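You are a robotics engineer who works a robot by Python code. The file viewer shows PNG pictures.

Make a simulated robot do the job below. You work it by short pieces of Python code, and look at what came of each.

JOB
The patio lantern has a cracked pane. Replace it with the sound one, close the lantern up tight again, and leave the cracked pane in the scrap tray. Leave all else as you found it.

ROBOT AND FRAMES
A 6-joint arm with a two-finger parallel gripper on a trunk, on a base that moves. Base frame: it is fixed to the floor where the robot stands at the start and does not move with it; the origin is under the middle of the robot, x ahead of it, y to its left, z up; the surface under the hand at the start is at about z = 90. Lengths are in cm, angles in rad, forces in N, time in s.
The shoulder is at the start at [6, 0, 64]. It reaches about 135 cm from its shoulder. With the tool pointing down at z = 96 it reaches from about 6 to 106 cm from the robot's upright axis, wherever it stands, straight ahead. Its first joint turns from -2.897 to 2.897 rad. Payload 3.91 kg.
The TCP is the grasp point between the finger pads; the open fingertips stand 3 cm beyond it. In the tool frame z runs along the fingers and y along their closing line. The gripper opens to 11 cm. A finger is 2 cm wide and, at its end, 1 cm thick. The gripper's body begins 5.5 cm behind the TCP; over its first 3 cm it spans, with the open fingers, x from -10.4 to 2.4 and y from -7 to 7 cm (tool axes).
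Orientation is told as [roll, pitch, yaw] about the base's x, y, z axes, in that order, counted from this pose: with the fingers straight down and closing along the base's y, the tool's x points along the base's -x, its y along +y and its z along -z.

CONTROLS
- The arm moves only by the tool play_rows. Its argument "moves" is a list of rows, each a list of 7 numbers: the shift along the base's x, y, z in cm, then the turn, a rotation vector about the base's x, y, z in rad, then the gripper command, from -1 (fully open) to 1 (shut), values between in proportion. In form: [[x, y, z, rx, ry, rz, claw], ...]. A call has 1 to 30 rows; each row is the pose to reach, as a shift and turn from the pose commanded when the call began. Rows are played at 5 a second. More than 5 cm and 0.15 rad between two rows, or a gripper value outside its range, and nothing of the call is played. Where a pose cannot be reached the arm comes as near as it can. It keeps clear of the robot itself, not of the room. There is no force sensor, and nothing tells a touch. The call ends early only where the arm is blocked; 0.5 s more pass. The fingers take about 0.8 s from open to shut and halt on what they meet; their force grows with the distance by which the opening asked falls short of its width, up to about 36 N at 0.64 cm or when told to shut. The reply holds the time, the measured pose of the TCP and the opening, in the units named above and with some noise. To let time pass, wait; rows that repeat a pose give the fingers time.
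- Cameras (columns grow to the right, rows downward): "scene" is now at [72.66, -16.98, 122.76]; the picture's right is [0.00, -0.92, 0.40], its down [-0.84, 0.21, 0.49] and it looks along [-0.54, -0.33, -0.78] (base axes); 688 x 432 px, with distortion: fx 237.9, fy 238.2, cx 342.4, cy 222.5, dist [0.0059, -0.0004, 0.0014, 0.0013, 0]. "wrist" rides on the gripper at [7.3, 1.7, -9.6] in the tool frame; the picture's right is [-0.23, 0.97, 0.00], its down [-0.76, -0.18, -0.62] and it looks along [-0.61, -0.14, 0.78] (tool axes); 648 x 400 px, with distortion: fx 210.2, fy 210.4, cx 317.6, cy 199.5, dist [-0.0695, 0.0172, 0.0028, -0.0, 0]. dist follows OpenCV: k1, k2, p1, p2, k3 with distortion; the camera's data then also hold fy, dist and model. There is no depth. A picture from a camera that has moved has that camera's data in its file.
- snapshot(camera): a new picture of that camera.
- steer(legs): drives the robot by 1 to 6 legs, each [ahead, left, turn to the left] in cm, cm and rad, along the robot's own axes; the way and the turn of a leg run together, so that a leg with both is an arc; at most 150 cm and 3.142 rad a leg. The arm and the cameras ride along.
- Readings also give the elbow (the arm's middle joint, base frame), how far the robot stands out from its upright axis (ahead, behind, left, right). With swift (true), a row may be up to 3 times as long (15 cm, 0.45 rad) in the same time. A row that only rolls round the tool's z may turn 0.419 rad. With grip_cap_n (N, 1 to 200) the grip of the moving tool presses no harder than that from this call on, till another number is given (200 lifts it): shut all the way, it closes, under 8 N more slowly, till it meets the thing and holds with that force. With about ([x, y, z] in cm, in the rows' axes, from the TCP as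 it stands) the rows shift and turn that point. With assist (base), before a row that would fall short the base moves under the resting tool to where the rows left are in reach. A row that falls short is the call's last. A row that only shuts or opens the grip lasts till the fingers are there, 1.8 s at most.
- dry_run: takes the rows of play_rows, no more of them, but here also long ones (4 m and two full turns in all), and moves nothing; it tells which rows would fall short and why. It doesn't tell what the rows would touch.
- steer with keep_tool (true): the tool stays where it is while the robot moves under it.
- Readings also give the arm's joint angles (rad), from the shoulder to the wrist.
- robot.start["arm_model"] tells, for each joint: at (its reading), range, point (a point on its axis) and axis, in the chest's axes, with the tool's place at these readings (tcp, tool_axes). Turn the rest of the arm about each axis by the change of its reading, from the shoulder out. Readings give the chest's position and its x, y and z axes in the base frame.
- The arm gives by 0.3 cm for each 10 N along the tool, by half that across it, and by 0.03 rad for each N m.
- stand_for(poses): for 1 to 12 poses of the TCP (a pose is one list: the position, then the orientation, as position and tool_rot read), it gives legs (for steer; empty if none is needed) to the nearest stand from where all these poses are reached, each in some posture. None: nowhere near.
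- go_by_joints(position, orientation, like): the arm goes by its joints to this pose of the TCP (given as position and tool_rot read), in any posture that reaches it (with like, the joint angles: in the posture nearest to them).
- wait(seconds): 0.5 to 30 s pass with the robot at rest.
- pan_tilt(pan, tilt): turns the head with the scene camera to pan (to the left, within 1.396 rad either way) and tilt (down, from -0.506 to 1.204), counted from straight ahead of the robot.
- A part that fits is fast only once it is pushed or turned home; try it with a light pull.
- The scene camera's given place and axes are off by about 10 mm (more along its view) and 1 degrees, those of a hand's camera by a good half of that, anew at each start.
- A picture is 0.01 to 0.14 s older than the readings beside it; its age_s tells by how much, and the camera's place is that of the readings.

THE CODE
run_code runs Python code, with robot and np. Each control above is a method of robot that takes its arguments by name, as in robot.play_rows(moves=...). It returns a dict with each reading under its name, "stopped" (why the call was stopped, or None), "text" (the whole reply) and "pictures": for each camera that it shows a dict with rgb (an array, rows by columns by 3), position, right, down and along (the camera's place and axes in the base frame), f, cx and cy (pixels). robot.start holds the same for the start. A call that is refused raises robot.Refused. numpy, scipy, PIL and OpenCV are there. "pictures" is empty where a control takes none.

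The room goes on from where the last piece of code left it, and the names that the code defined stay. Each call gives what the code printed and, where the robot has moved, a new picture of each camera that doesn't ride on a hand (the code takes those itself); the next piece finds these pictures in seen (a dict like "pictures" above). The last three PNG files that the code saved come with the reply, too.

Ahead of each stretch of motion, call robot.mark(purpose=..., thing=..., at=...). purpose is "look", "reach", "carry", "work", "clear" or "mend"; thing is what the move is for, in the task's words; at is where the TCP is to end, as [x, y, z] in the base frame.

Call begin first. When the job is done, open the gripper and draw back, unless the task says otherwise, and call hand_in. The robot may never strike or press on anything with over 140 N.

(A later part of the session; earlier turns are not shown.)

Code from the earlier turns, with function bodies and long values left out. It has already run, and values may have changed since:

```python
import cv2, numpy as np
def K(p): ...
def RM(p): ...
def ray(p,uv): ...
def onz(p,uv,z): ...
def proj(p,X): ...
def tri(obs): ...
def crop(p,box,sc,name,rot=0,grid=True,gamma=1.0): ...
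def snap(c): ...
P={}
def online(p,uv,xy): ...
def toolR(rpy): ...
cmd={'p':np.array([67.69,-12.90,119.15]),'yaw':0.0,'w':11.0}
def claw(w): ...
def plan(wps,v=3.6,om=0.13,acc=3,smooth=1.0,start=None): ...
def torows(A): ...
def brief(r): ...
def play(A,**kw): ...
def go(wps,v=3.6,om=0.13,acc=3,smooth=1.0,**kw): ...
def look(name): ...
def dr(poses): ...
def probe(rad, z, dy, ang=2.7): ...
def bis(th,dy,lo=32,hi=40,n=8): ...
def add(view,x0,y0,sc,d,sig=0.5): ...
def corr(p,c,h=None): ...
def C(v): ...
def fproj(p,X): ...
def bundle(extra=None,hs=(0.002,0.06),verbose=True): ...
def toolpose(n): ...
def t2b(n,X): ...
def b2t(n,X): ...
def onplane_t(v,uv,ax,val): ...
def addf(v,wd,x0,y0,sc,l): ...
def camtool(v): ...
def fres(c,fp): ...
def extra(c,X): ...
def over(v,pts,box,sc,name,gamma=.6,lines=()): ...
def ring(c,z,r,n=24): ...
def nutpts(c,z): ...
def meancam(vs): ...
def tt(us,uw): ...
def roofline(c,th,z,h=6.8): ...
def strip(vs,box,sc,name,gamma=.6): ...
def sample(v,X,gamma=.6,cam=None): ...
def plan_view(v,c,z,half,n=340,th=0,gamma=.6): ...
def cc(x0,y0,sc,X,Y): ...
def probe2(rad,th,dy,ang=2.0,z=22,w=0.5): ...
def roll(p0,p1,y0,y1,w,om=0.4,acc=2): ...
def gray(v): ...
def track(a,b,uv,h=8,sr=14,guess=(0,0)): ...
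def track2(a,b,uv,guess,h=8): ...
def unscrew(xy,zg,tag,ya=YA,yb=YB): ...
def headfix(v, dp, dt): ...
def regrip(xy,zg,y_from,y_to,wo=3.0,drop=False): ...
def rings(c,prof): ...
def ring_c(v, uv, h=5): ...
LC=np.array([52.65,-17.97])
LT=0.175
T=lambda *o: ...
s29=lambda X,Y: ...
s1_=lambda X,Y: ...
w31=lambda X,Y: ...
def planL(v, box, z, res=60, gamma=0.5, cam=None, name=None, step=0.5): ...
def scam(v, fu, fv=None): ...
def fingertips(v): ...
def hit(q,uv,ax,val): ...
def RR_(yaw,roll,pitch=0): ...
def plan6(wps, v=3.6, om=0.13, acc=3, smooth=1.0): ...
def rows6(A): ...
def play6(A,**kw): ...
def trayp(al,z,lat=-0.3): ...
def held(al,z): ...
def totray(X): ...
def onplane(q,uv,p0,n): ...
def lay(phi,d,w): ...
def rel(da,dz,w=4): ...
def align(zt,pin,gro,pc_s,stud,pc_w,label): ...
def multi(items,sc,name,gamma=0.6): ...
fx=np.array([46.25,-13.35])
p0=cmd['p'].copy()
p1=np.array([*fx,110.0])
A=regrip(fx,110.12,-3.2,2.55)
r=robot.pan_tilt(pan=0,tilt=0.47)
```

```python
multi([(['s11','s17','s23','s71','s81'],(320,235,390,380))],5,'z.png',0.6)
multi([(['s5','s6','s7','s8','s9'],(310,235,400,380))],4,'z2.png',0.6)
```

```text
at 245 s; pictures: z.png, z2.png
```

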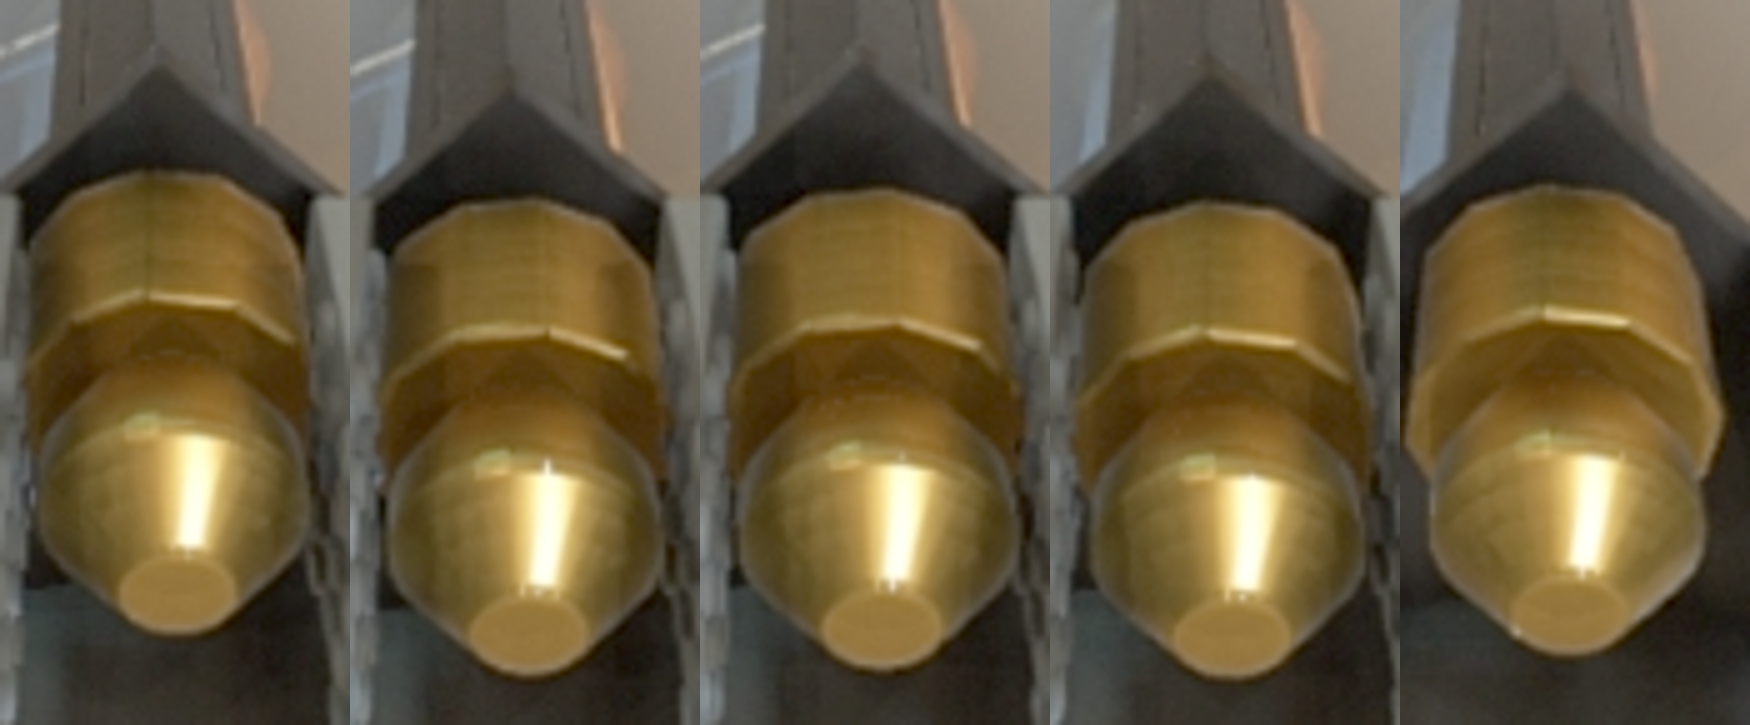

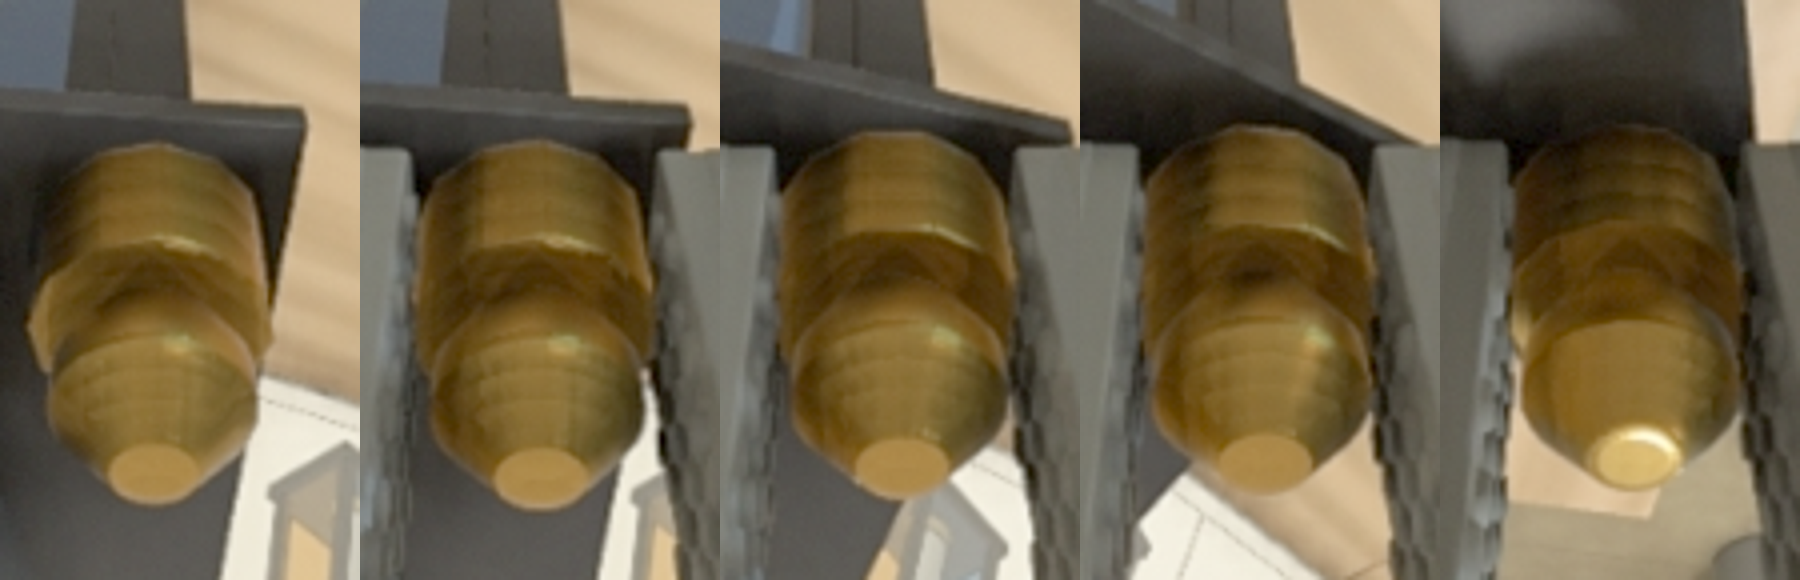

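```python
p0=np.array([*fx,110.12]);p1=np.array([*fx,110.0])
r=play([[*p0,2.55,0]]+roll(p0,p1,2.55,0.8,0,om=0.3))
look('82')
multi([(['s81','s82'],(290,215,430,400))],5,'z.png',0.6)
over('w82',[],(100,0,600,260),3,'o.png',lines=[roofline(LC,LT,107.0)])
```

```text
{'stopped': None, 'time': 247.6, 'position': [46.12, -13.29, 110.24], 'tool_rot': [0.001, 0.0, 0.798], 'gripper_width': 1.77, 'joint angles': [0.323, -0.283, 0.0, 1.78, 0.002, 1.644, -1.121], "joints allow a turn about the tool's z of": [4.014, -1.745], 'head pan, tilt': [-0.002, 0.468]}
at 248 s; pictures: scene, z.png, o.png
```

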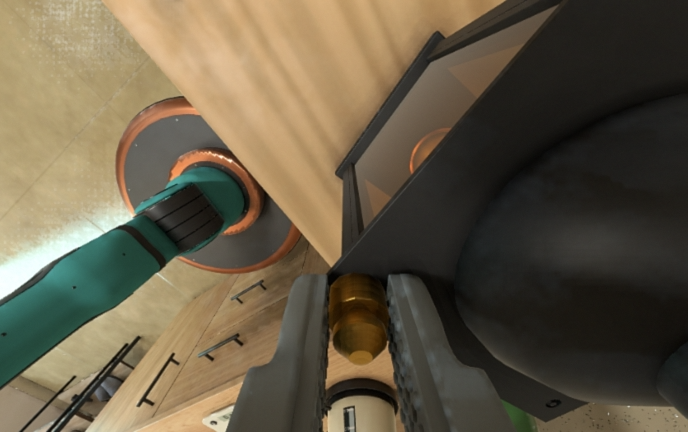

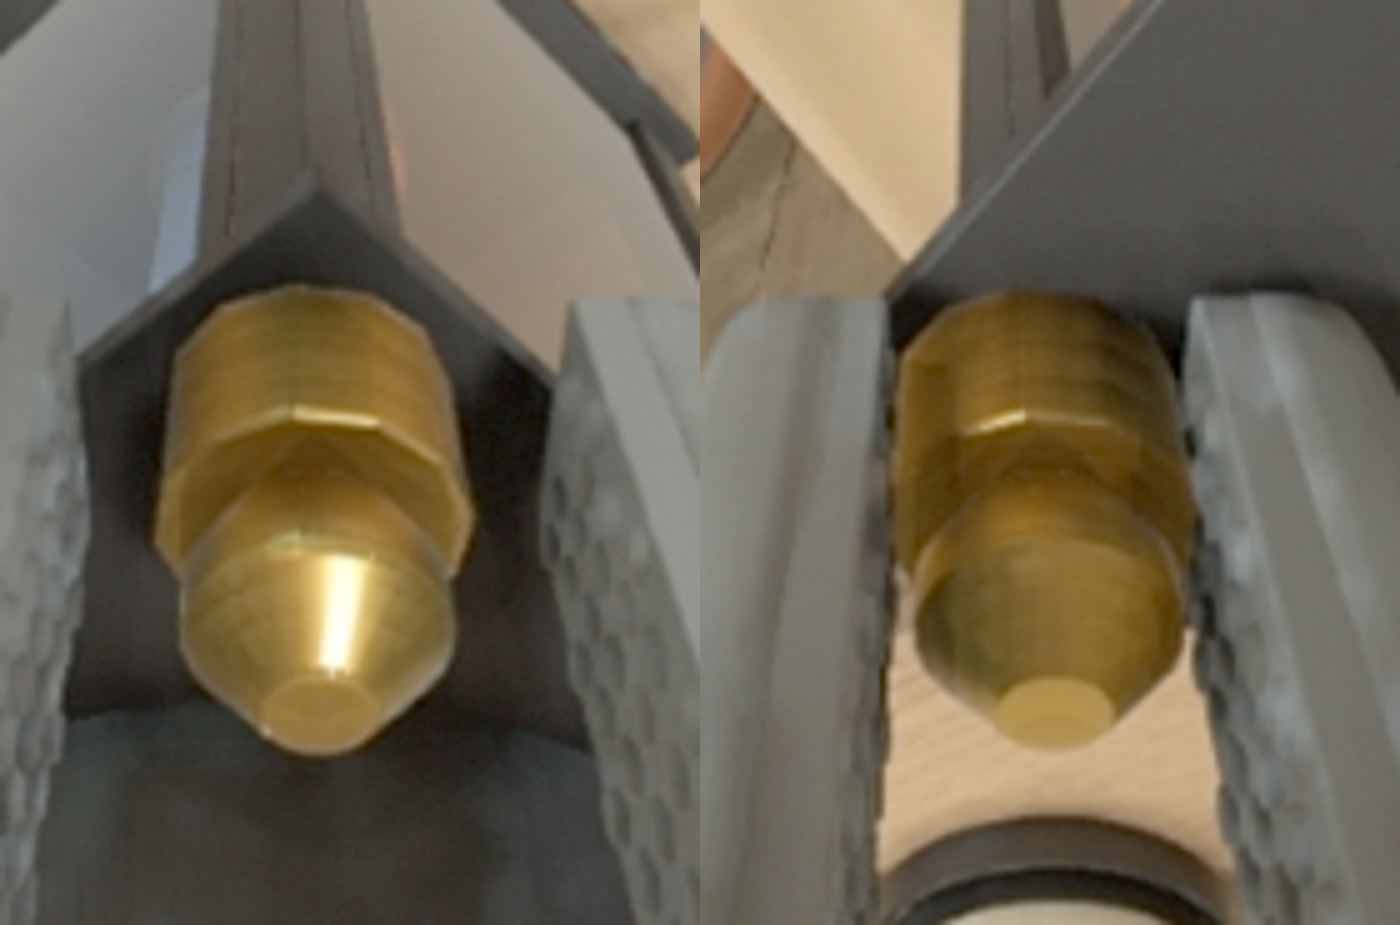

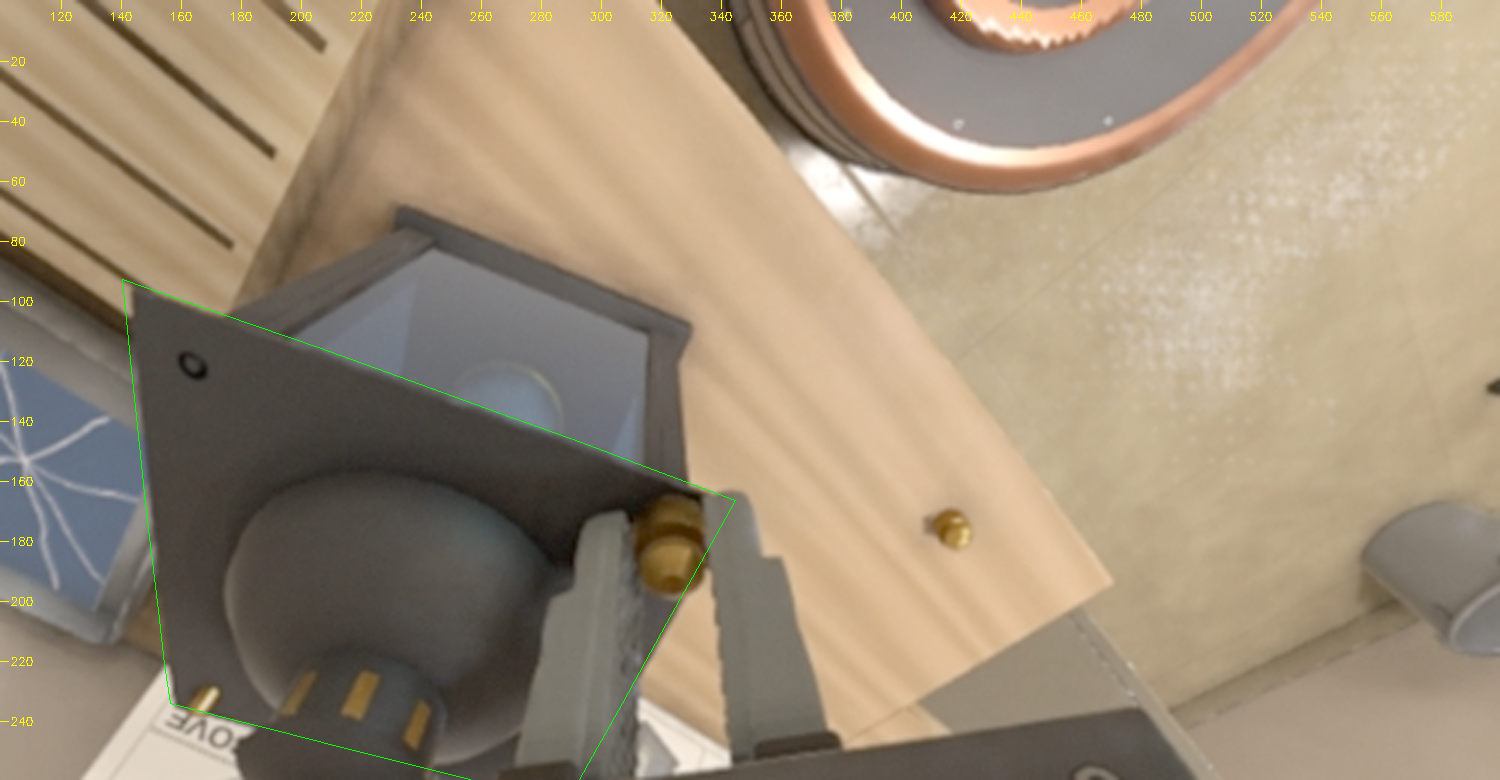

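```python
r=play(roll(cmd['p'].copy(),cmd['p'].copy(),0.8,0.35,0,om=0.15))
look('83')
multi([(['s82','s83'],(290,215,430,400))],5,'z.png',0.6)
over('w83',[],(100,0,600,260),3,'o.png',lines=[roofline(LC,LT,107.0)])
```

```text
{'stopped': None, 'time': 248.9, 'position': [46.1, -13.32, 110.24], 'tool_rot': [-0.001, -0.004, 0.346], 'gripper_width': 1.77, 'joint angles': [0.323, -0.284, 0.0, 1.782, 0.003, 1.637, -0.67], "joints allow a turn about the tool's z of": [3.665, -2.269], 'head pan, tilt': [-0.002, 0.468]}
at 249 s; pictures: scene, z.png, o.png
```

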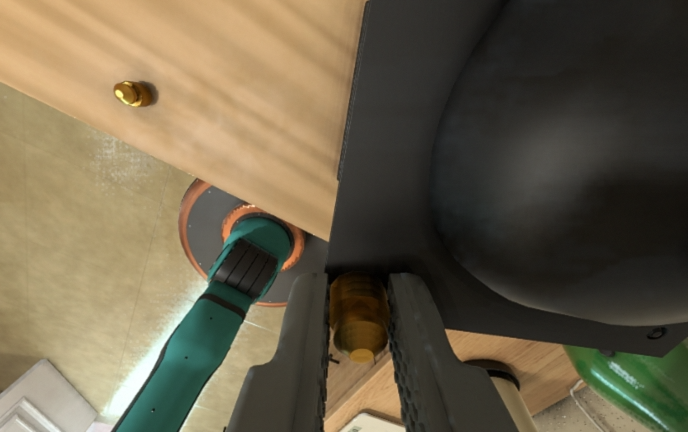

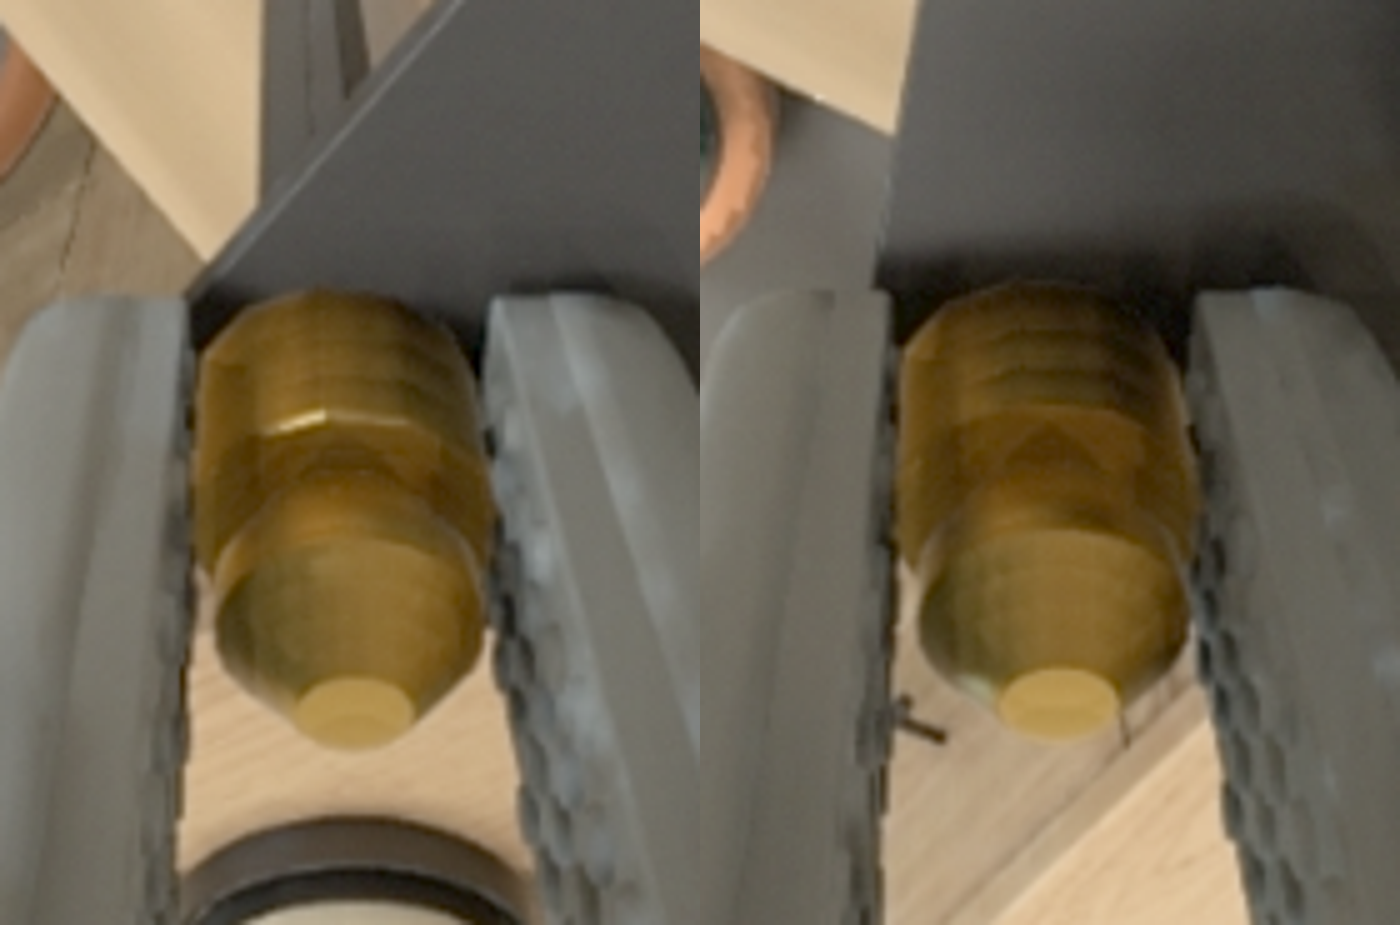

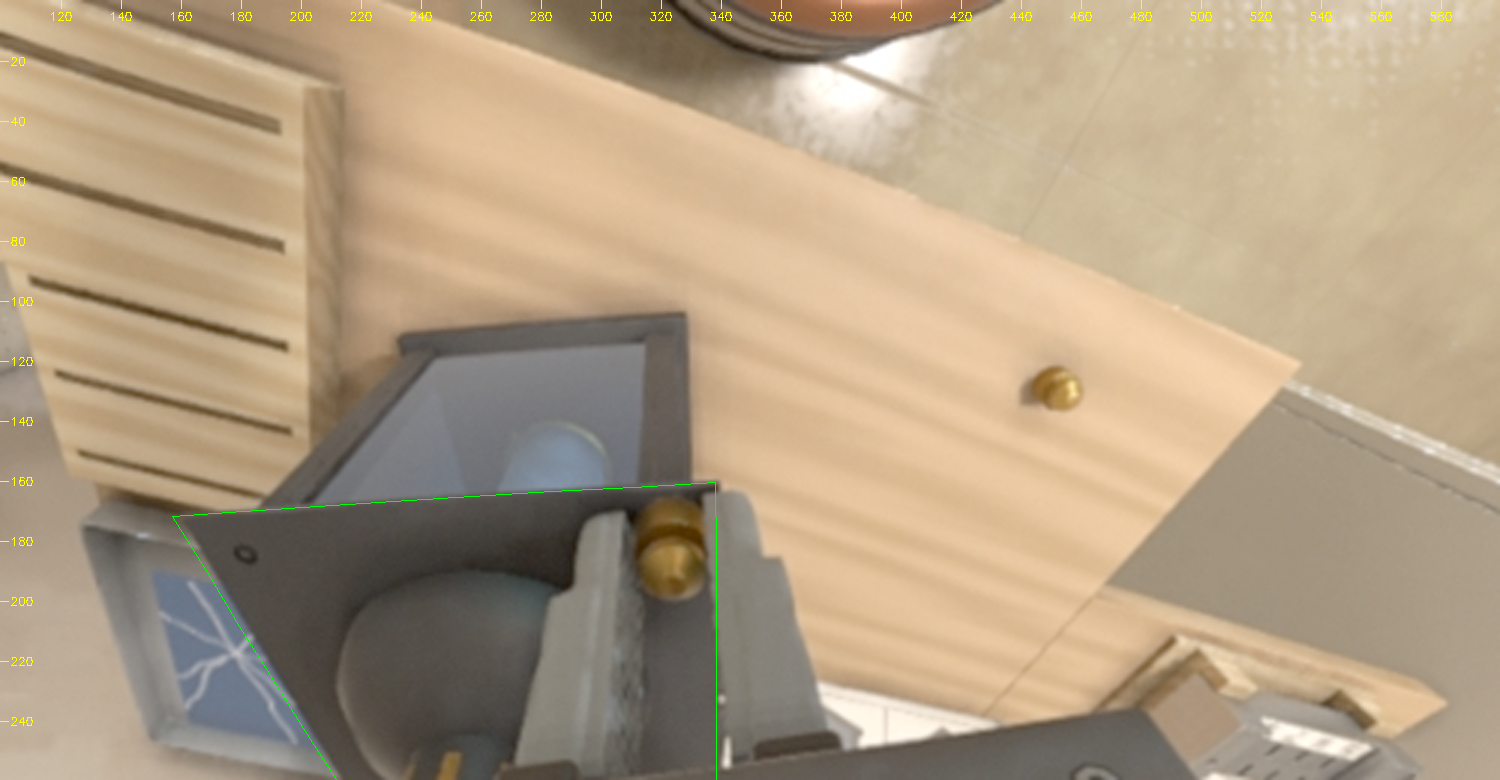

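```python
r=play(regrip(fx,110.1,0.35,2.32))
look('84')
p0=cmd['p'].copy();p1=np.array([*fx,110.0])
r=play(roll(p0,p1,2.32,1.9,0,om=0.15))
look('85')
multi([(['s84','s85'],(290,215,430,400))],5,'z.png',0.6)
over('w85',[],(100,0,600,260),3,'o.png',lines=[roofline(LC,LT,107.0)])
```

```text
{'stopped': None, 'time': 251.5, 'position': [45.97, -13.35, 110.09], 'tool_rot': [0.004, 0.002, 2.324], 'gripper_width': 1.73, 'joint angles': [0.319, -0.284, 0.0, 1.782, -0.003, 1.642, -2.641], "joints allow a turn about the tool's z of": [5.585, -0.349], 'head pan, tilt': [-0.002, 0.468]}
{'stopped': None, 'time': 252.8, 'position': [46.01, -13.34, 110.08], 'tool_rot': [0.004, 0.0, 1.903], 'gripper_width': 1.73, 'joint angles': [0.319, -0.283, 0.0, 1.78, -0.002, 1.644, -2.224], "joints allow a turn about the tool's z of": [5.236, -0.698], 'head pan, tilt': [-0.002, 0.468]}
at 253 s; pictures: scene, z.png, o.png
```

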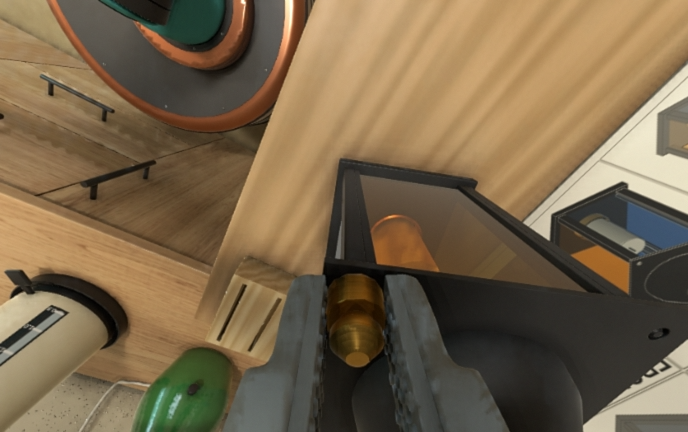

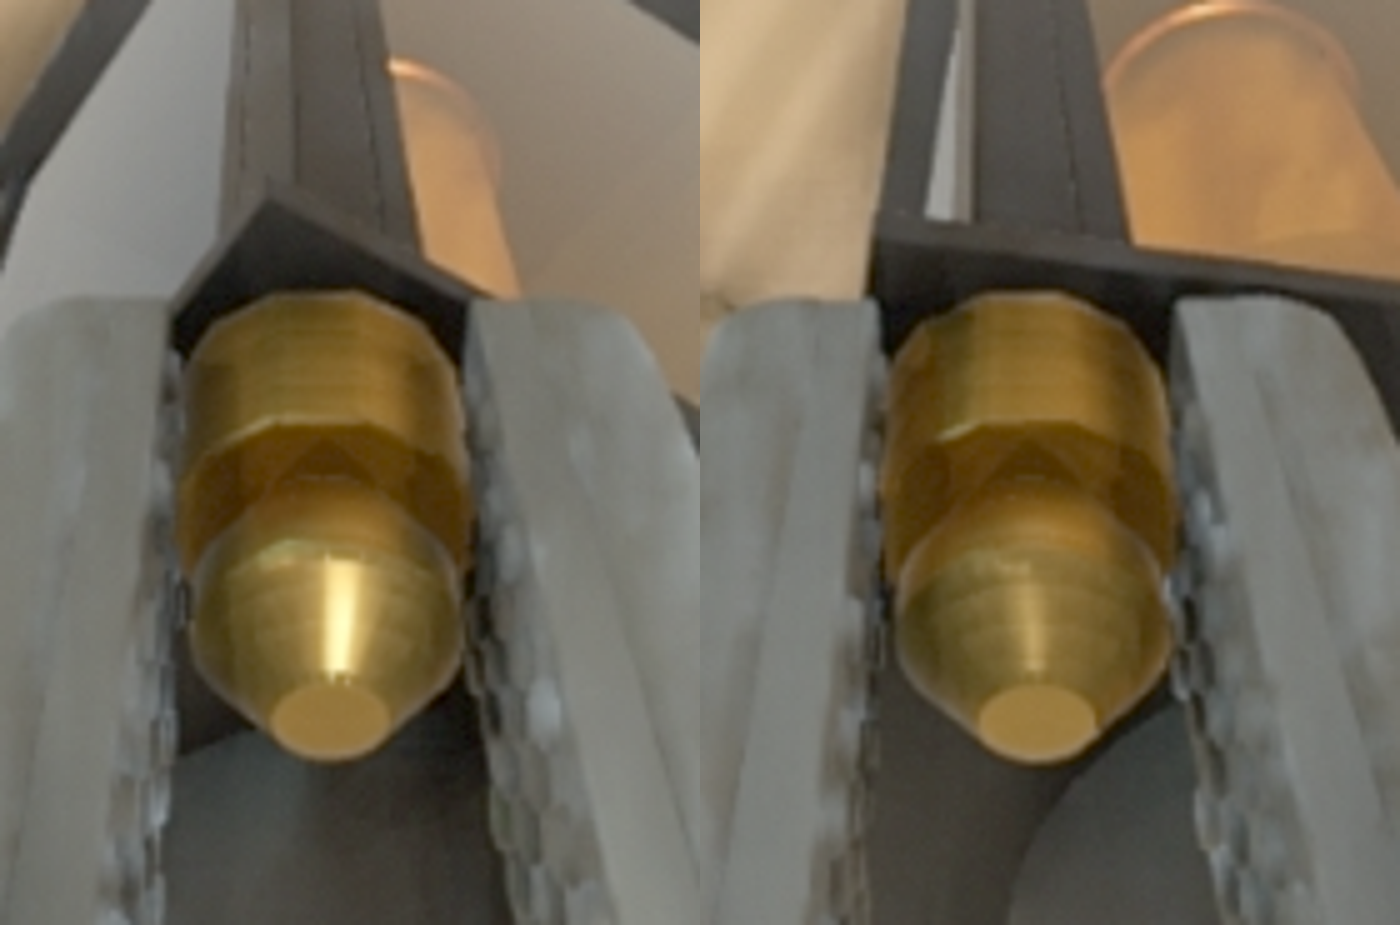

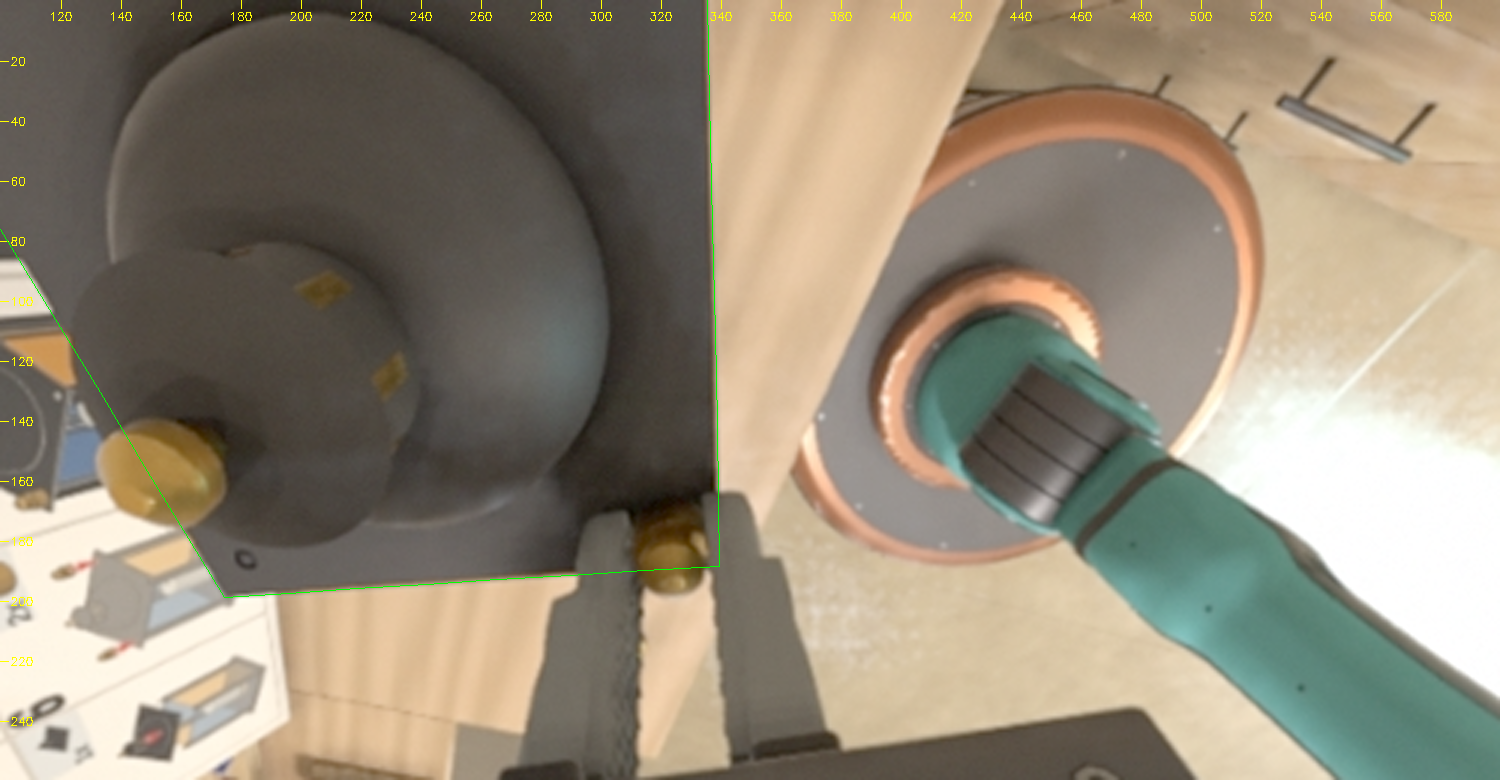

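```python
r=play(roll(cmd['p'].copy(),cmd['p'].copy(),1.9,1.5,0,om=0.15))
look('86')
multi([(['s85','s86'],(290,215,430,400))],5,'z.png',0.6)
over('w86',[],(100,0,600,260),3,'o.png',lines=[roofline(LC,LT,107.0)])
```

```text
{'stopped': None, 'time': 254.1, 'position': [46.08, -13.28, 110.23], 'tool_rot': [0.005, 0.0, 1.502], 'gripper_width': 1.73, 'joint angles': [0.321, -0.283, 0.0, 1.78, 0.0, 1.646, -1.822], "joints allow a turn about the tool's z of": [4.712, -1.047], 'head pan, tilt': [-0.002, 0.468]}
at 254 s; pictures: scene, z.png, o.png
```

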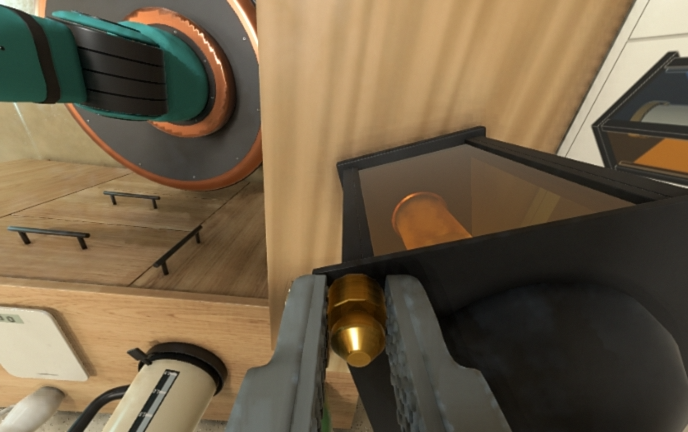

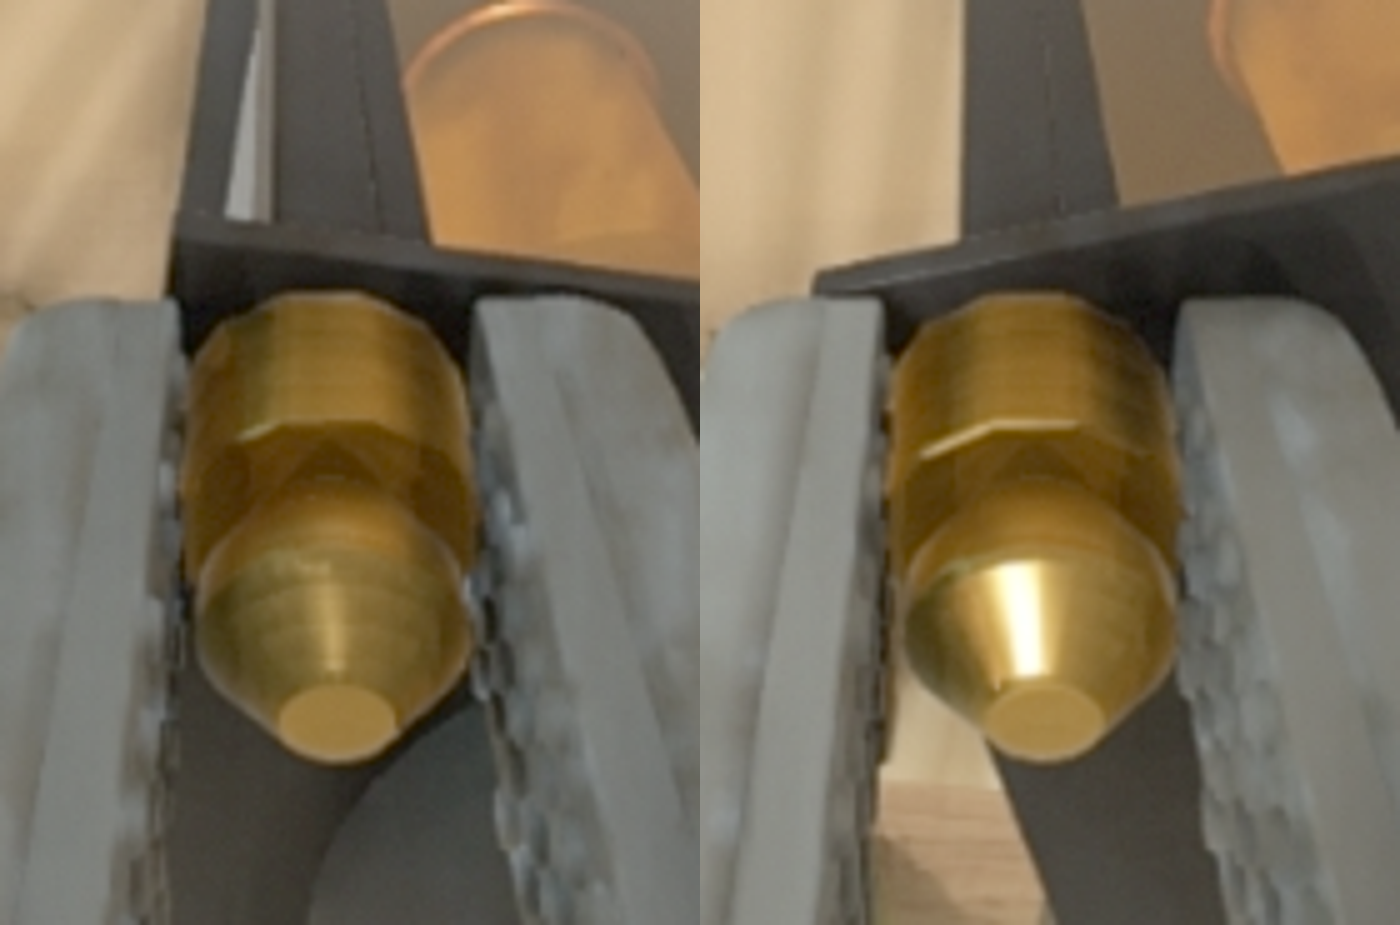

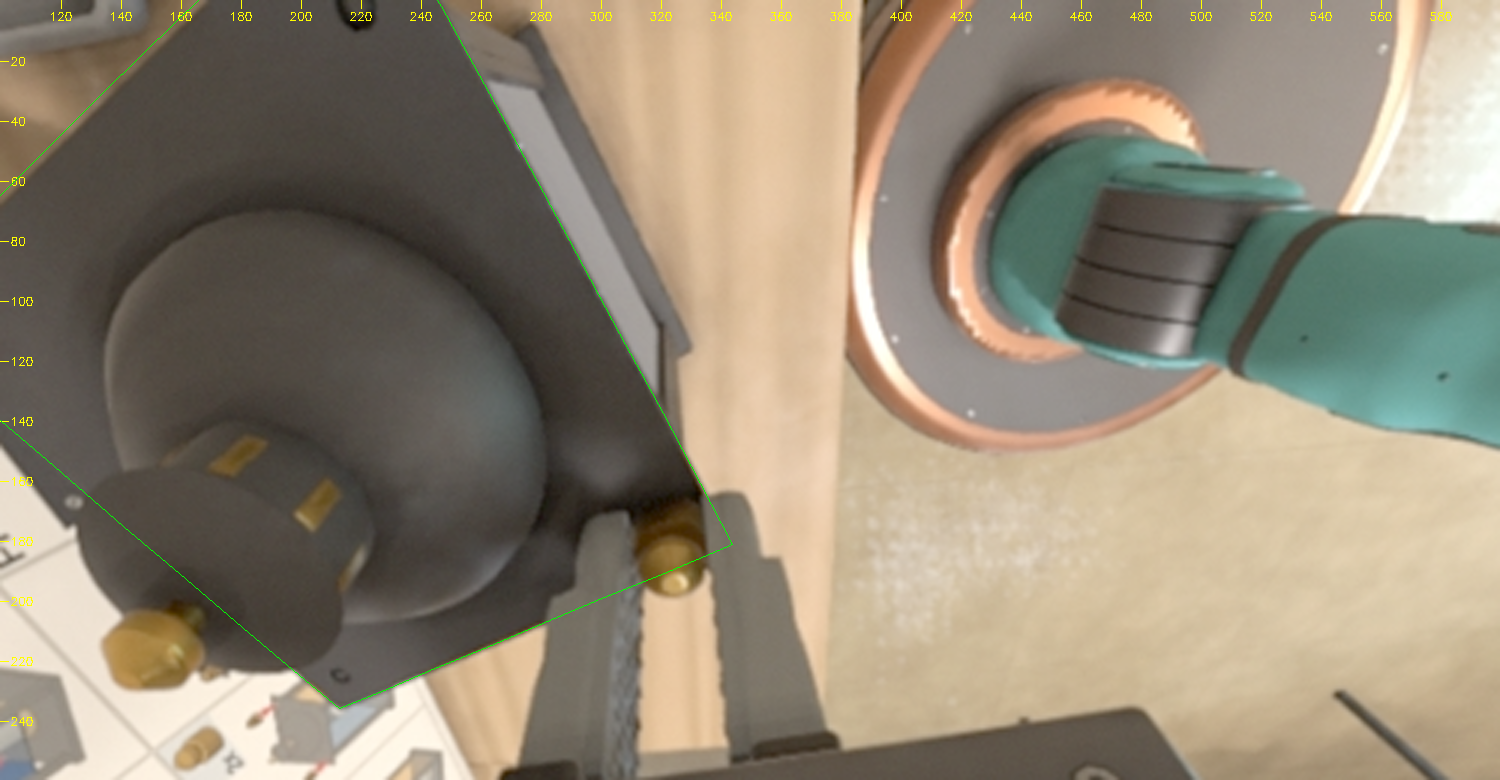

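```python
r=play(roll(cmd['p'].copy(),cmd['p'].copy(),1.5,1.1,0,om=0.15))
look('87')
multi([(['s86','s87'],(290,215,430,400))],5,'z.png',0.6)
over('w87',[],(100,0,600,260),3,'o.png',lines=[roofline(LC,LT,107.0)])
```

```text
{'stopped': None, 'time': 255.4, 'position': [46.11, -13.28, 110.23], 'tool_rot': [0.0, -0.001, 1.104], 'gripper_width': 1.79, 'joint angles': [0.321, -0.284, 0.0, 1.782, 0.002, 1.642, -1.426], "joints allow a turn about the tool's z of": [4.363, -1.571], 'head pan, tilt': [-0.002, 0.468]}
at 255 s; pictures: scene, z.png, o.png
```

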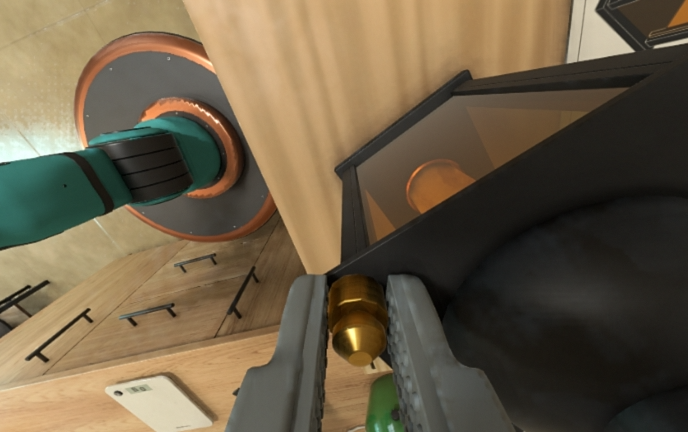

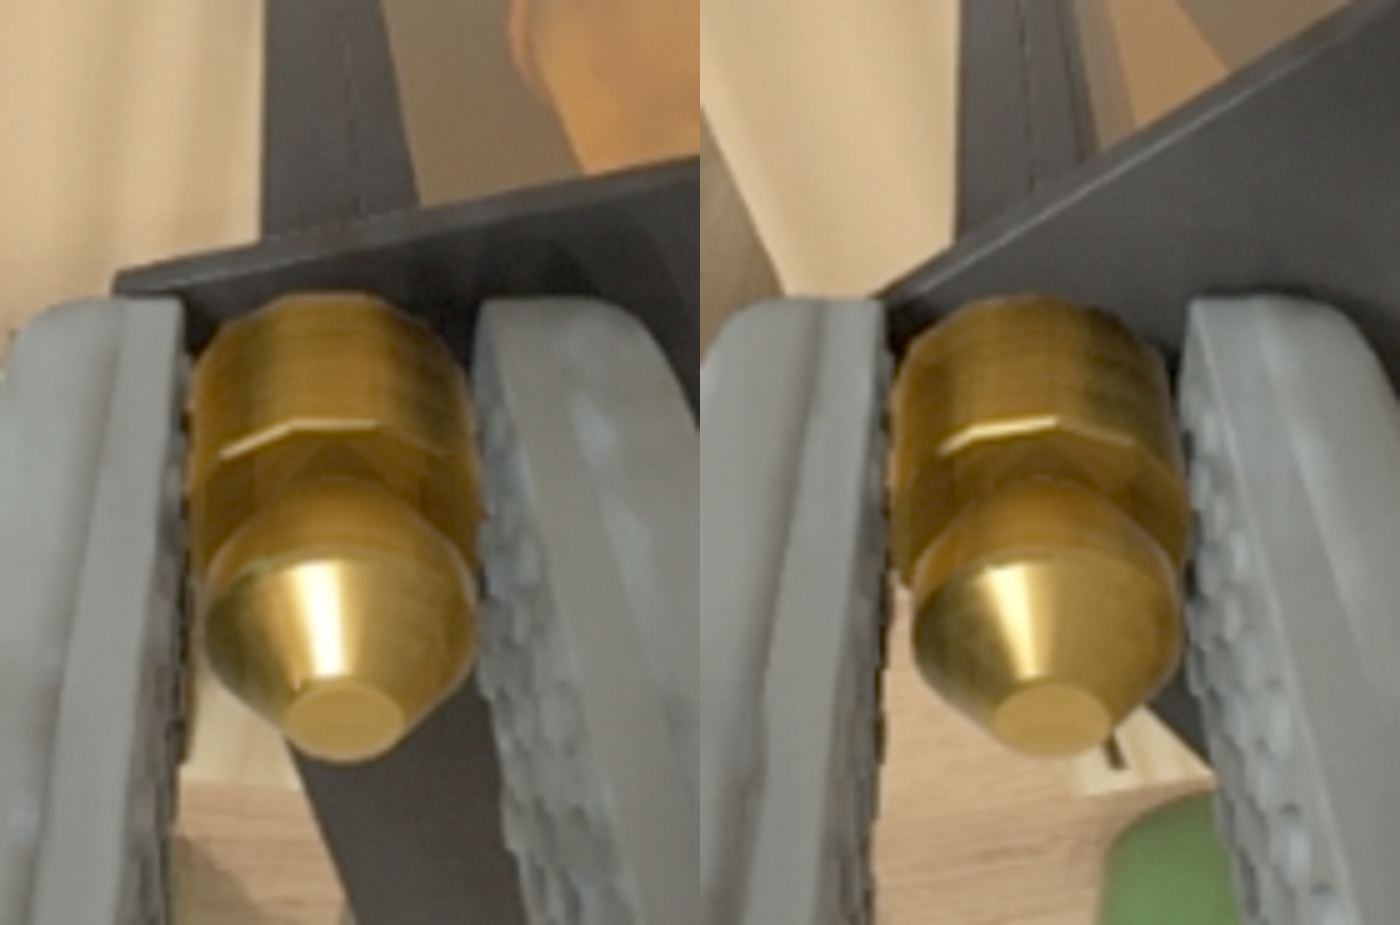

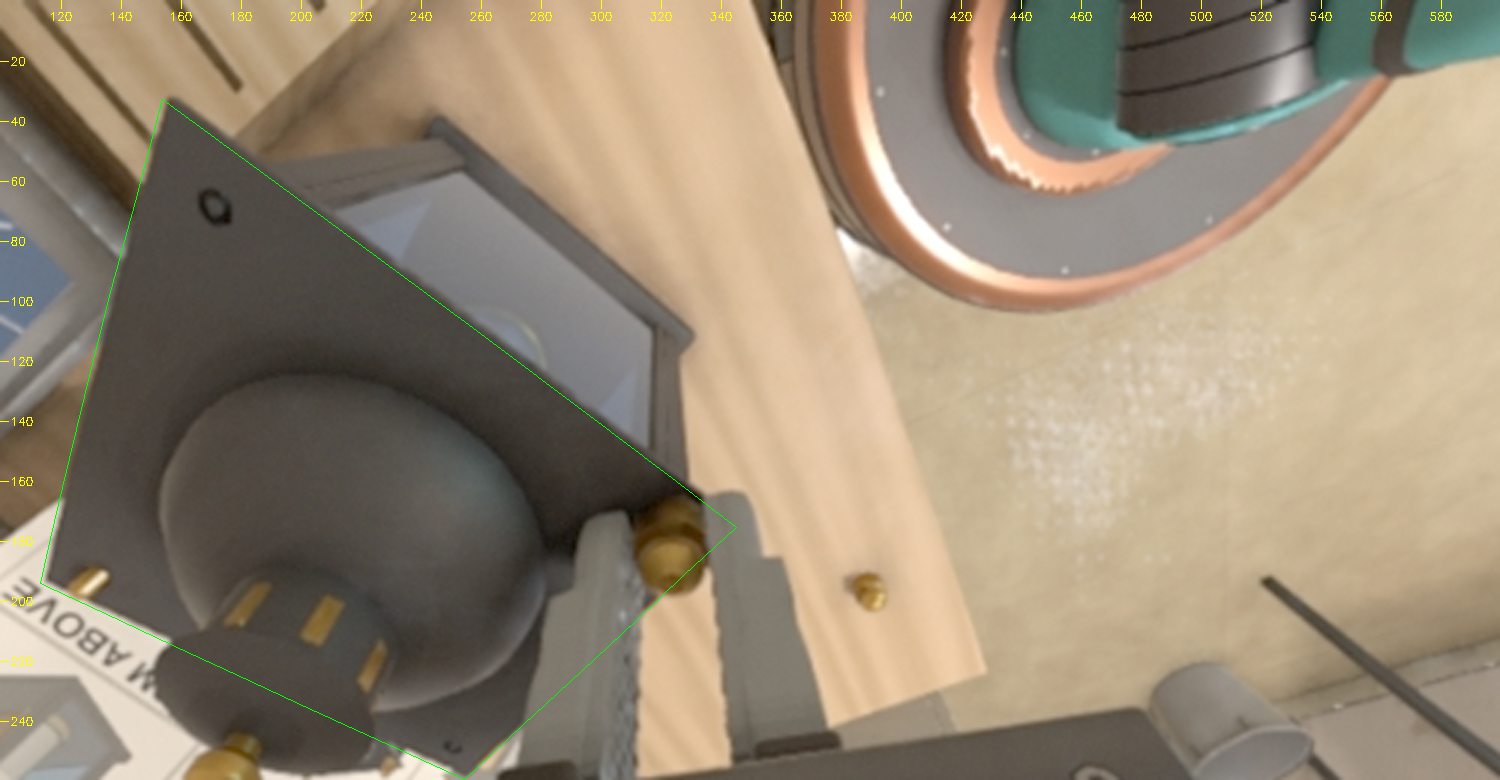

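```python
r=play(roll(cmd['p'].copy(),cmd['p'].copy(),1.1,0.85,0,om=0.08))
look('88')
multi([(['s87','s88'],(290,215,430,400))],5,'z.png',0.6)
over('w88',[],(100,0,600,260),3,'o.png',lines=[roofline(LC,LT,107.0)])
```

```text
{'stopped': None, 'time': 257.0, 'position': [46.15, -13.34, 110.15], 'tool_rot': [0.002, -0.004, 0.849], 'gripper_width': 1.77, 'joint angles': [0.325, -0.284, 0.0, 1.782, 0.005, 1.641, -1.175], "joints allow a turn about the tool's z of": [4.189, -1.745], 'head pan, tilt': [-0.002, 0.468]}
at 257 s; pictures: scene, z.png, o.png
```

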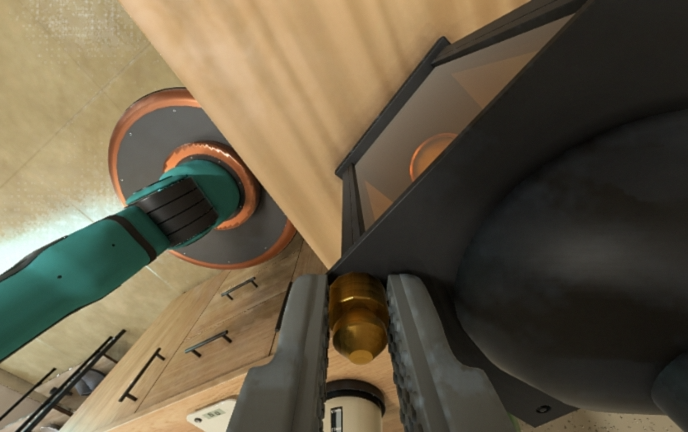

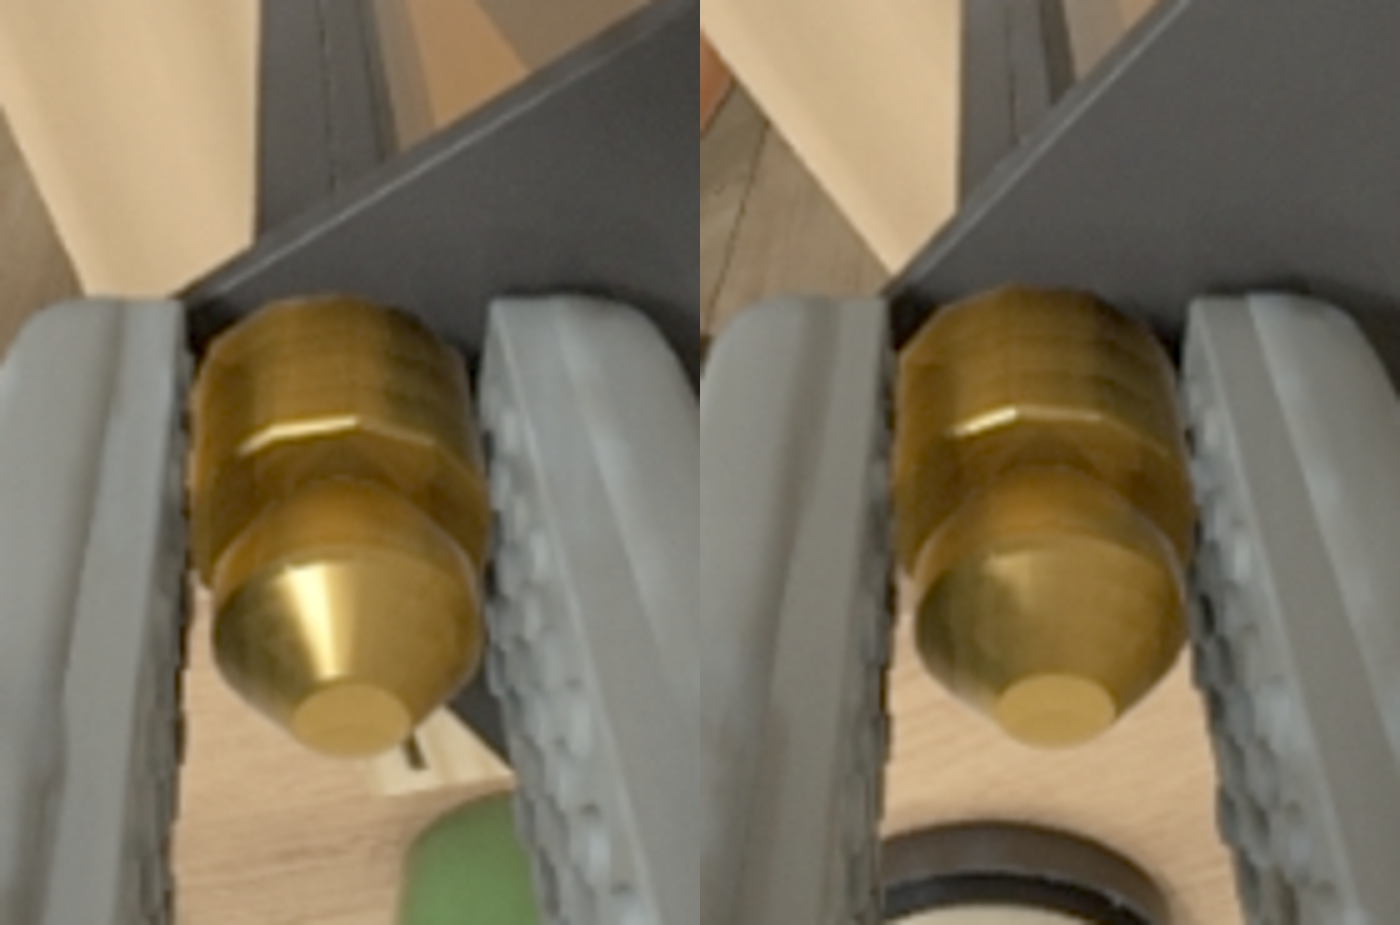

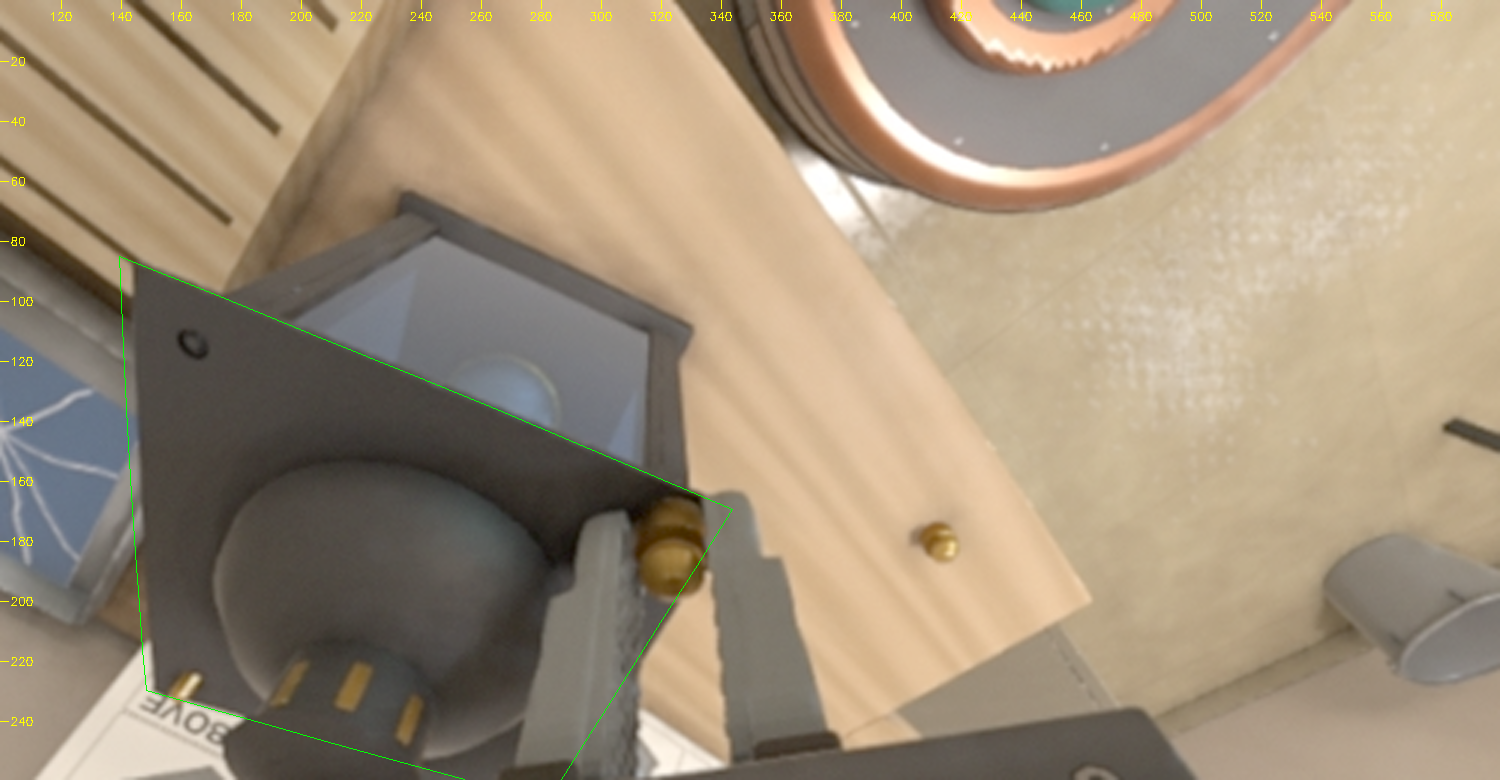

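```python
r=play(roll(cmd['p'].copy(),cmd['p'].copy(),0.85,0.5,0,om=0.1))
look('89')
multi([(['s88','s89'],(290,215,430,400))],5,'z.png',0.5)
over('w89',[],(100,0,600,260),3,'o.png',lines=[roofline(LC,LT,107.0)])
```

```text
{'stopped': None, 'time': 258.6, 'position': [46.02, -13.37, 110.17], 'tool_rot': [0.002, 0.001, 0.508], 'gripper_width': 1.69, 'joint angles': [0.323, -0.284, 0.0, 1.784, 0.0, 1.642, -0.831], "joints allow a turn about the tool's z of": [3.84, -2.094], 'head pan, tilt': [-0.002, 0.468]}
at 259 s; pictures: scene, z.png, o.png
```

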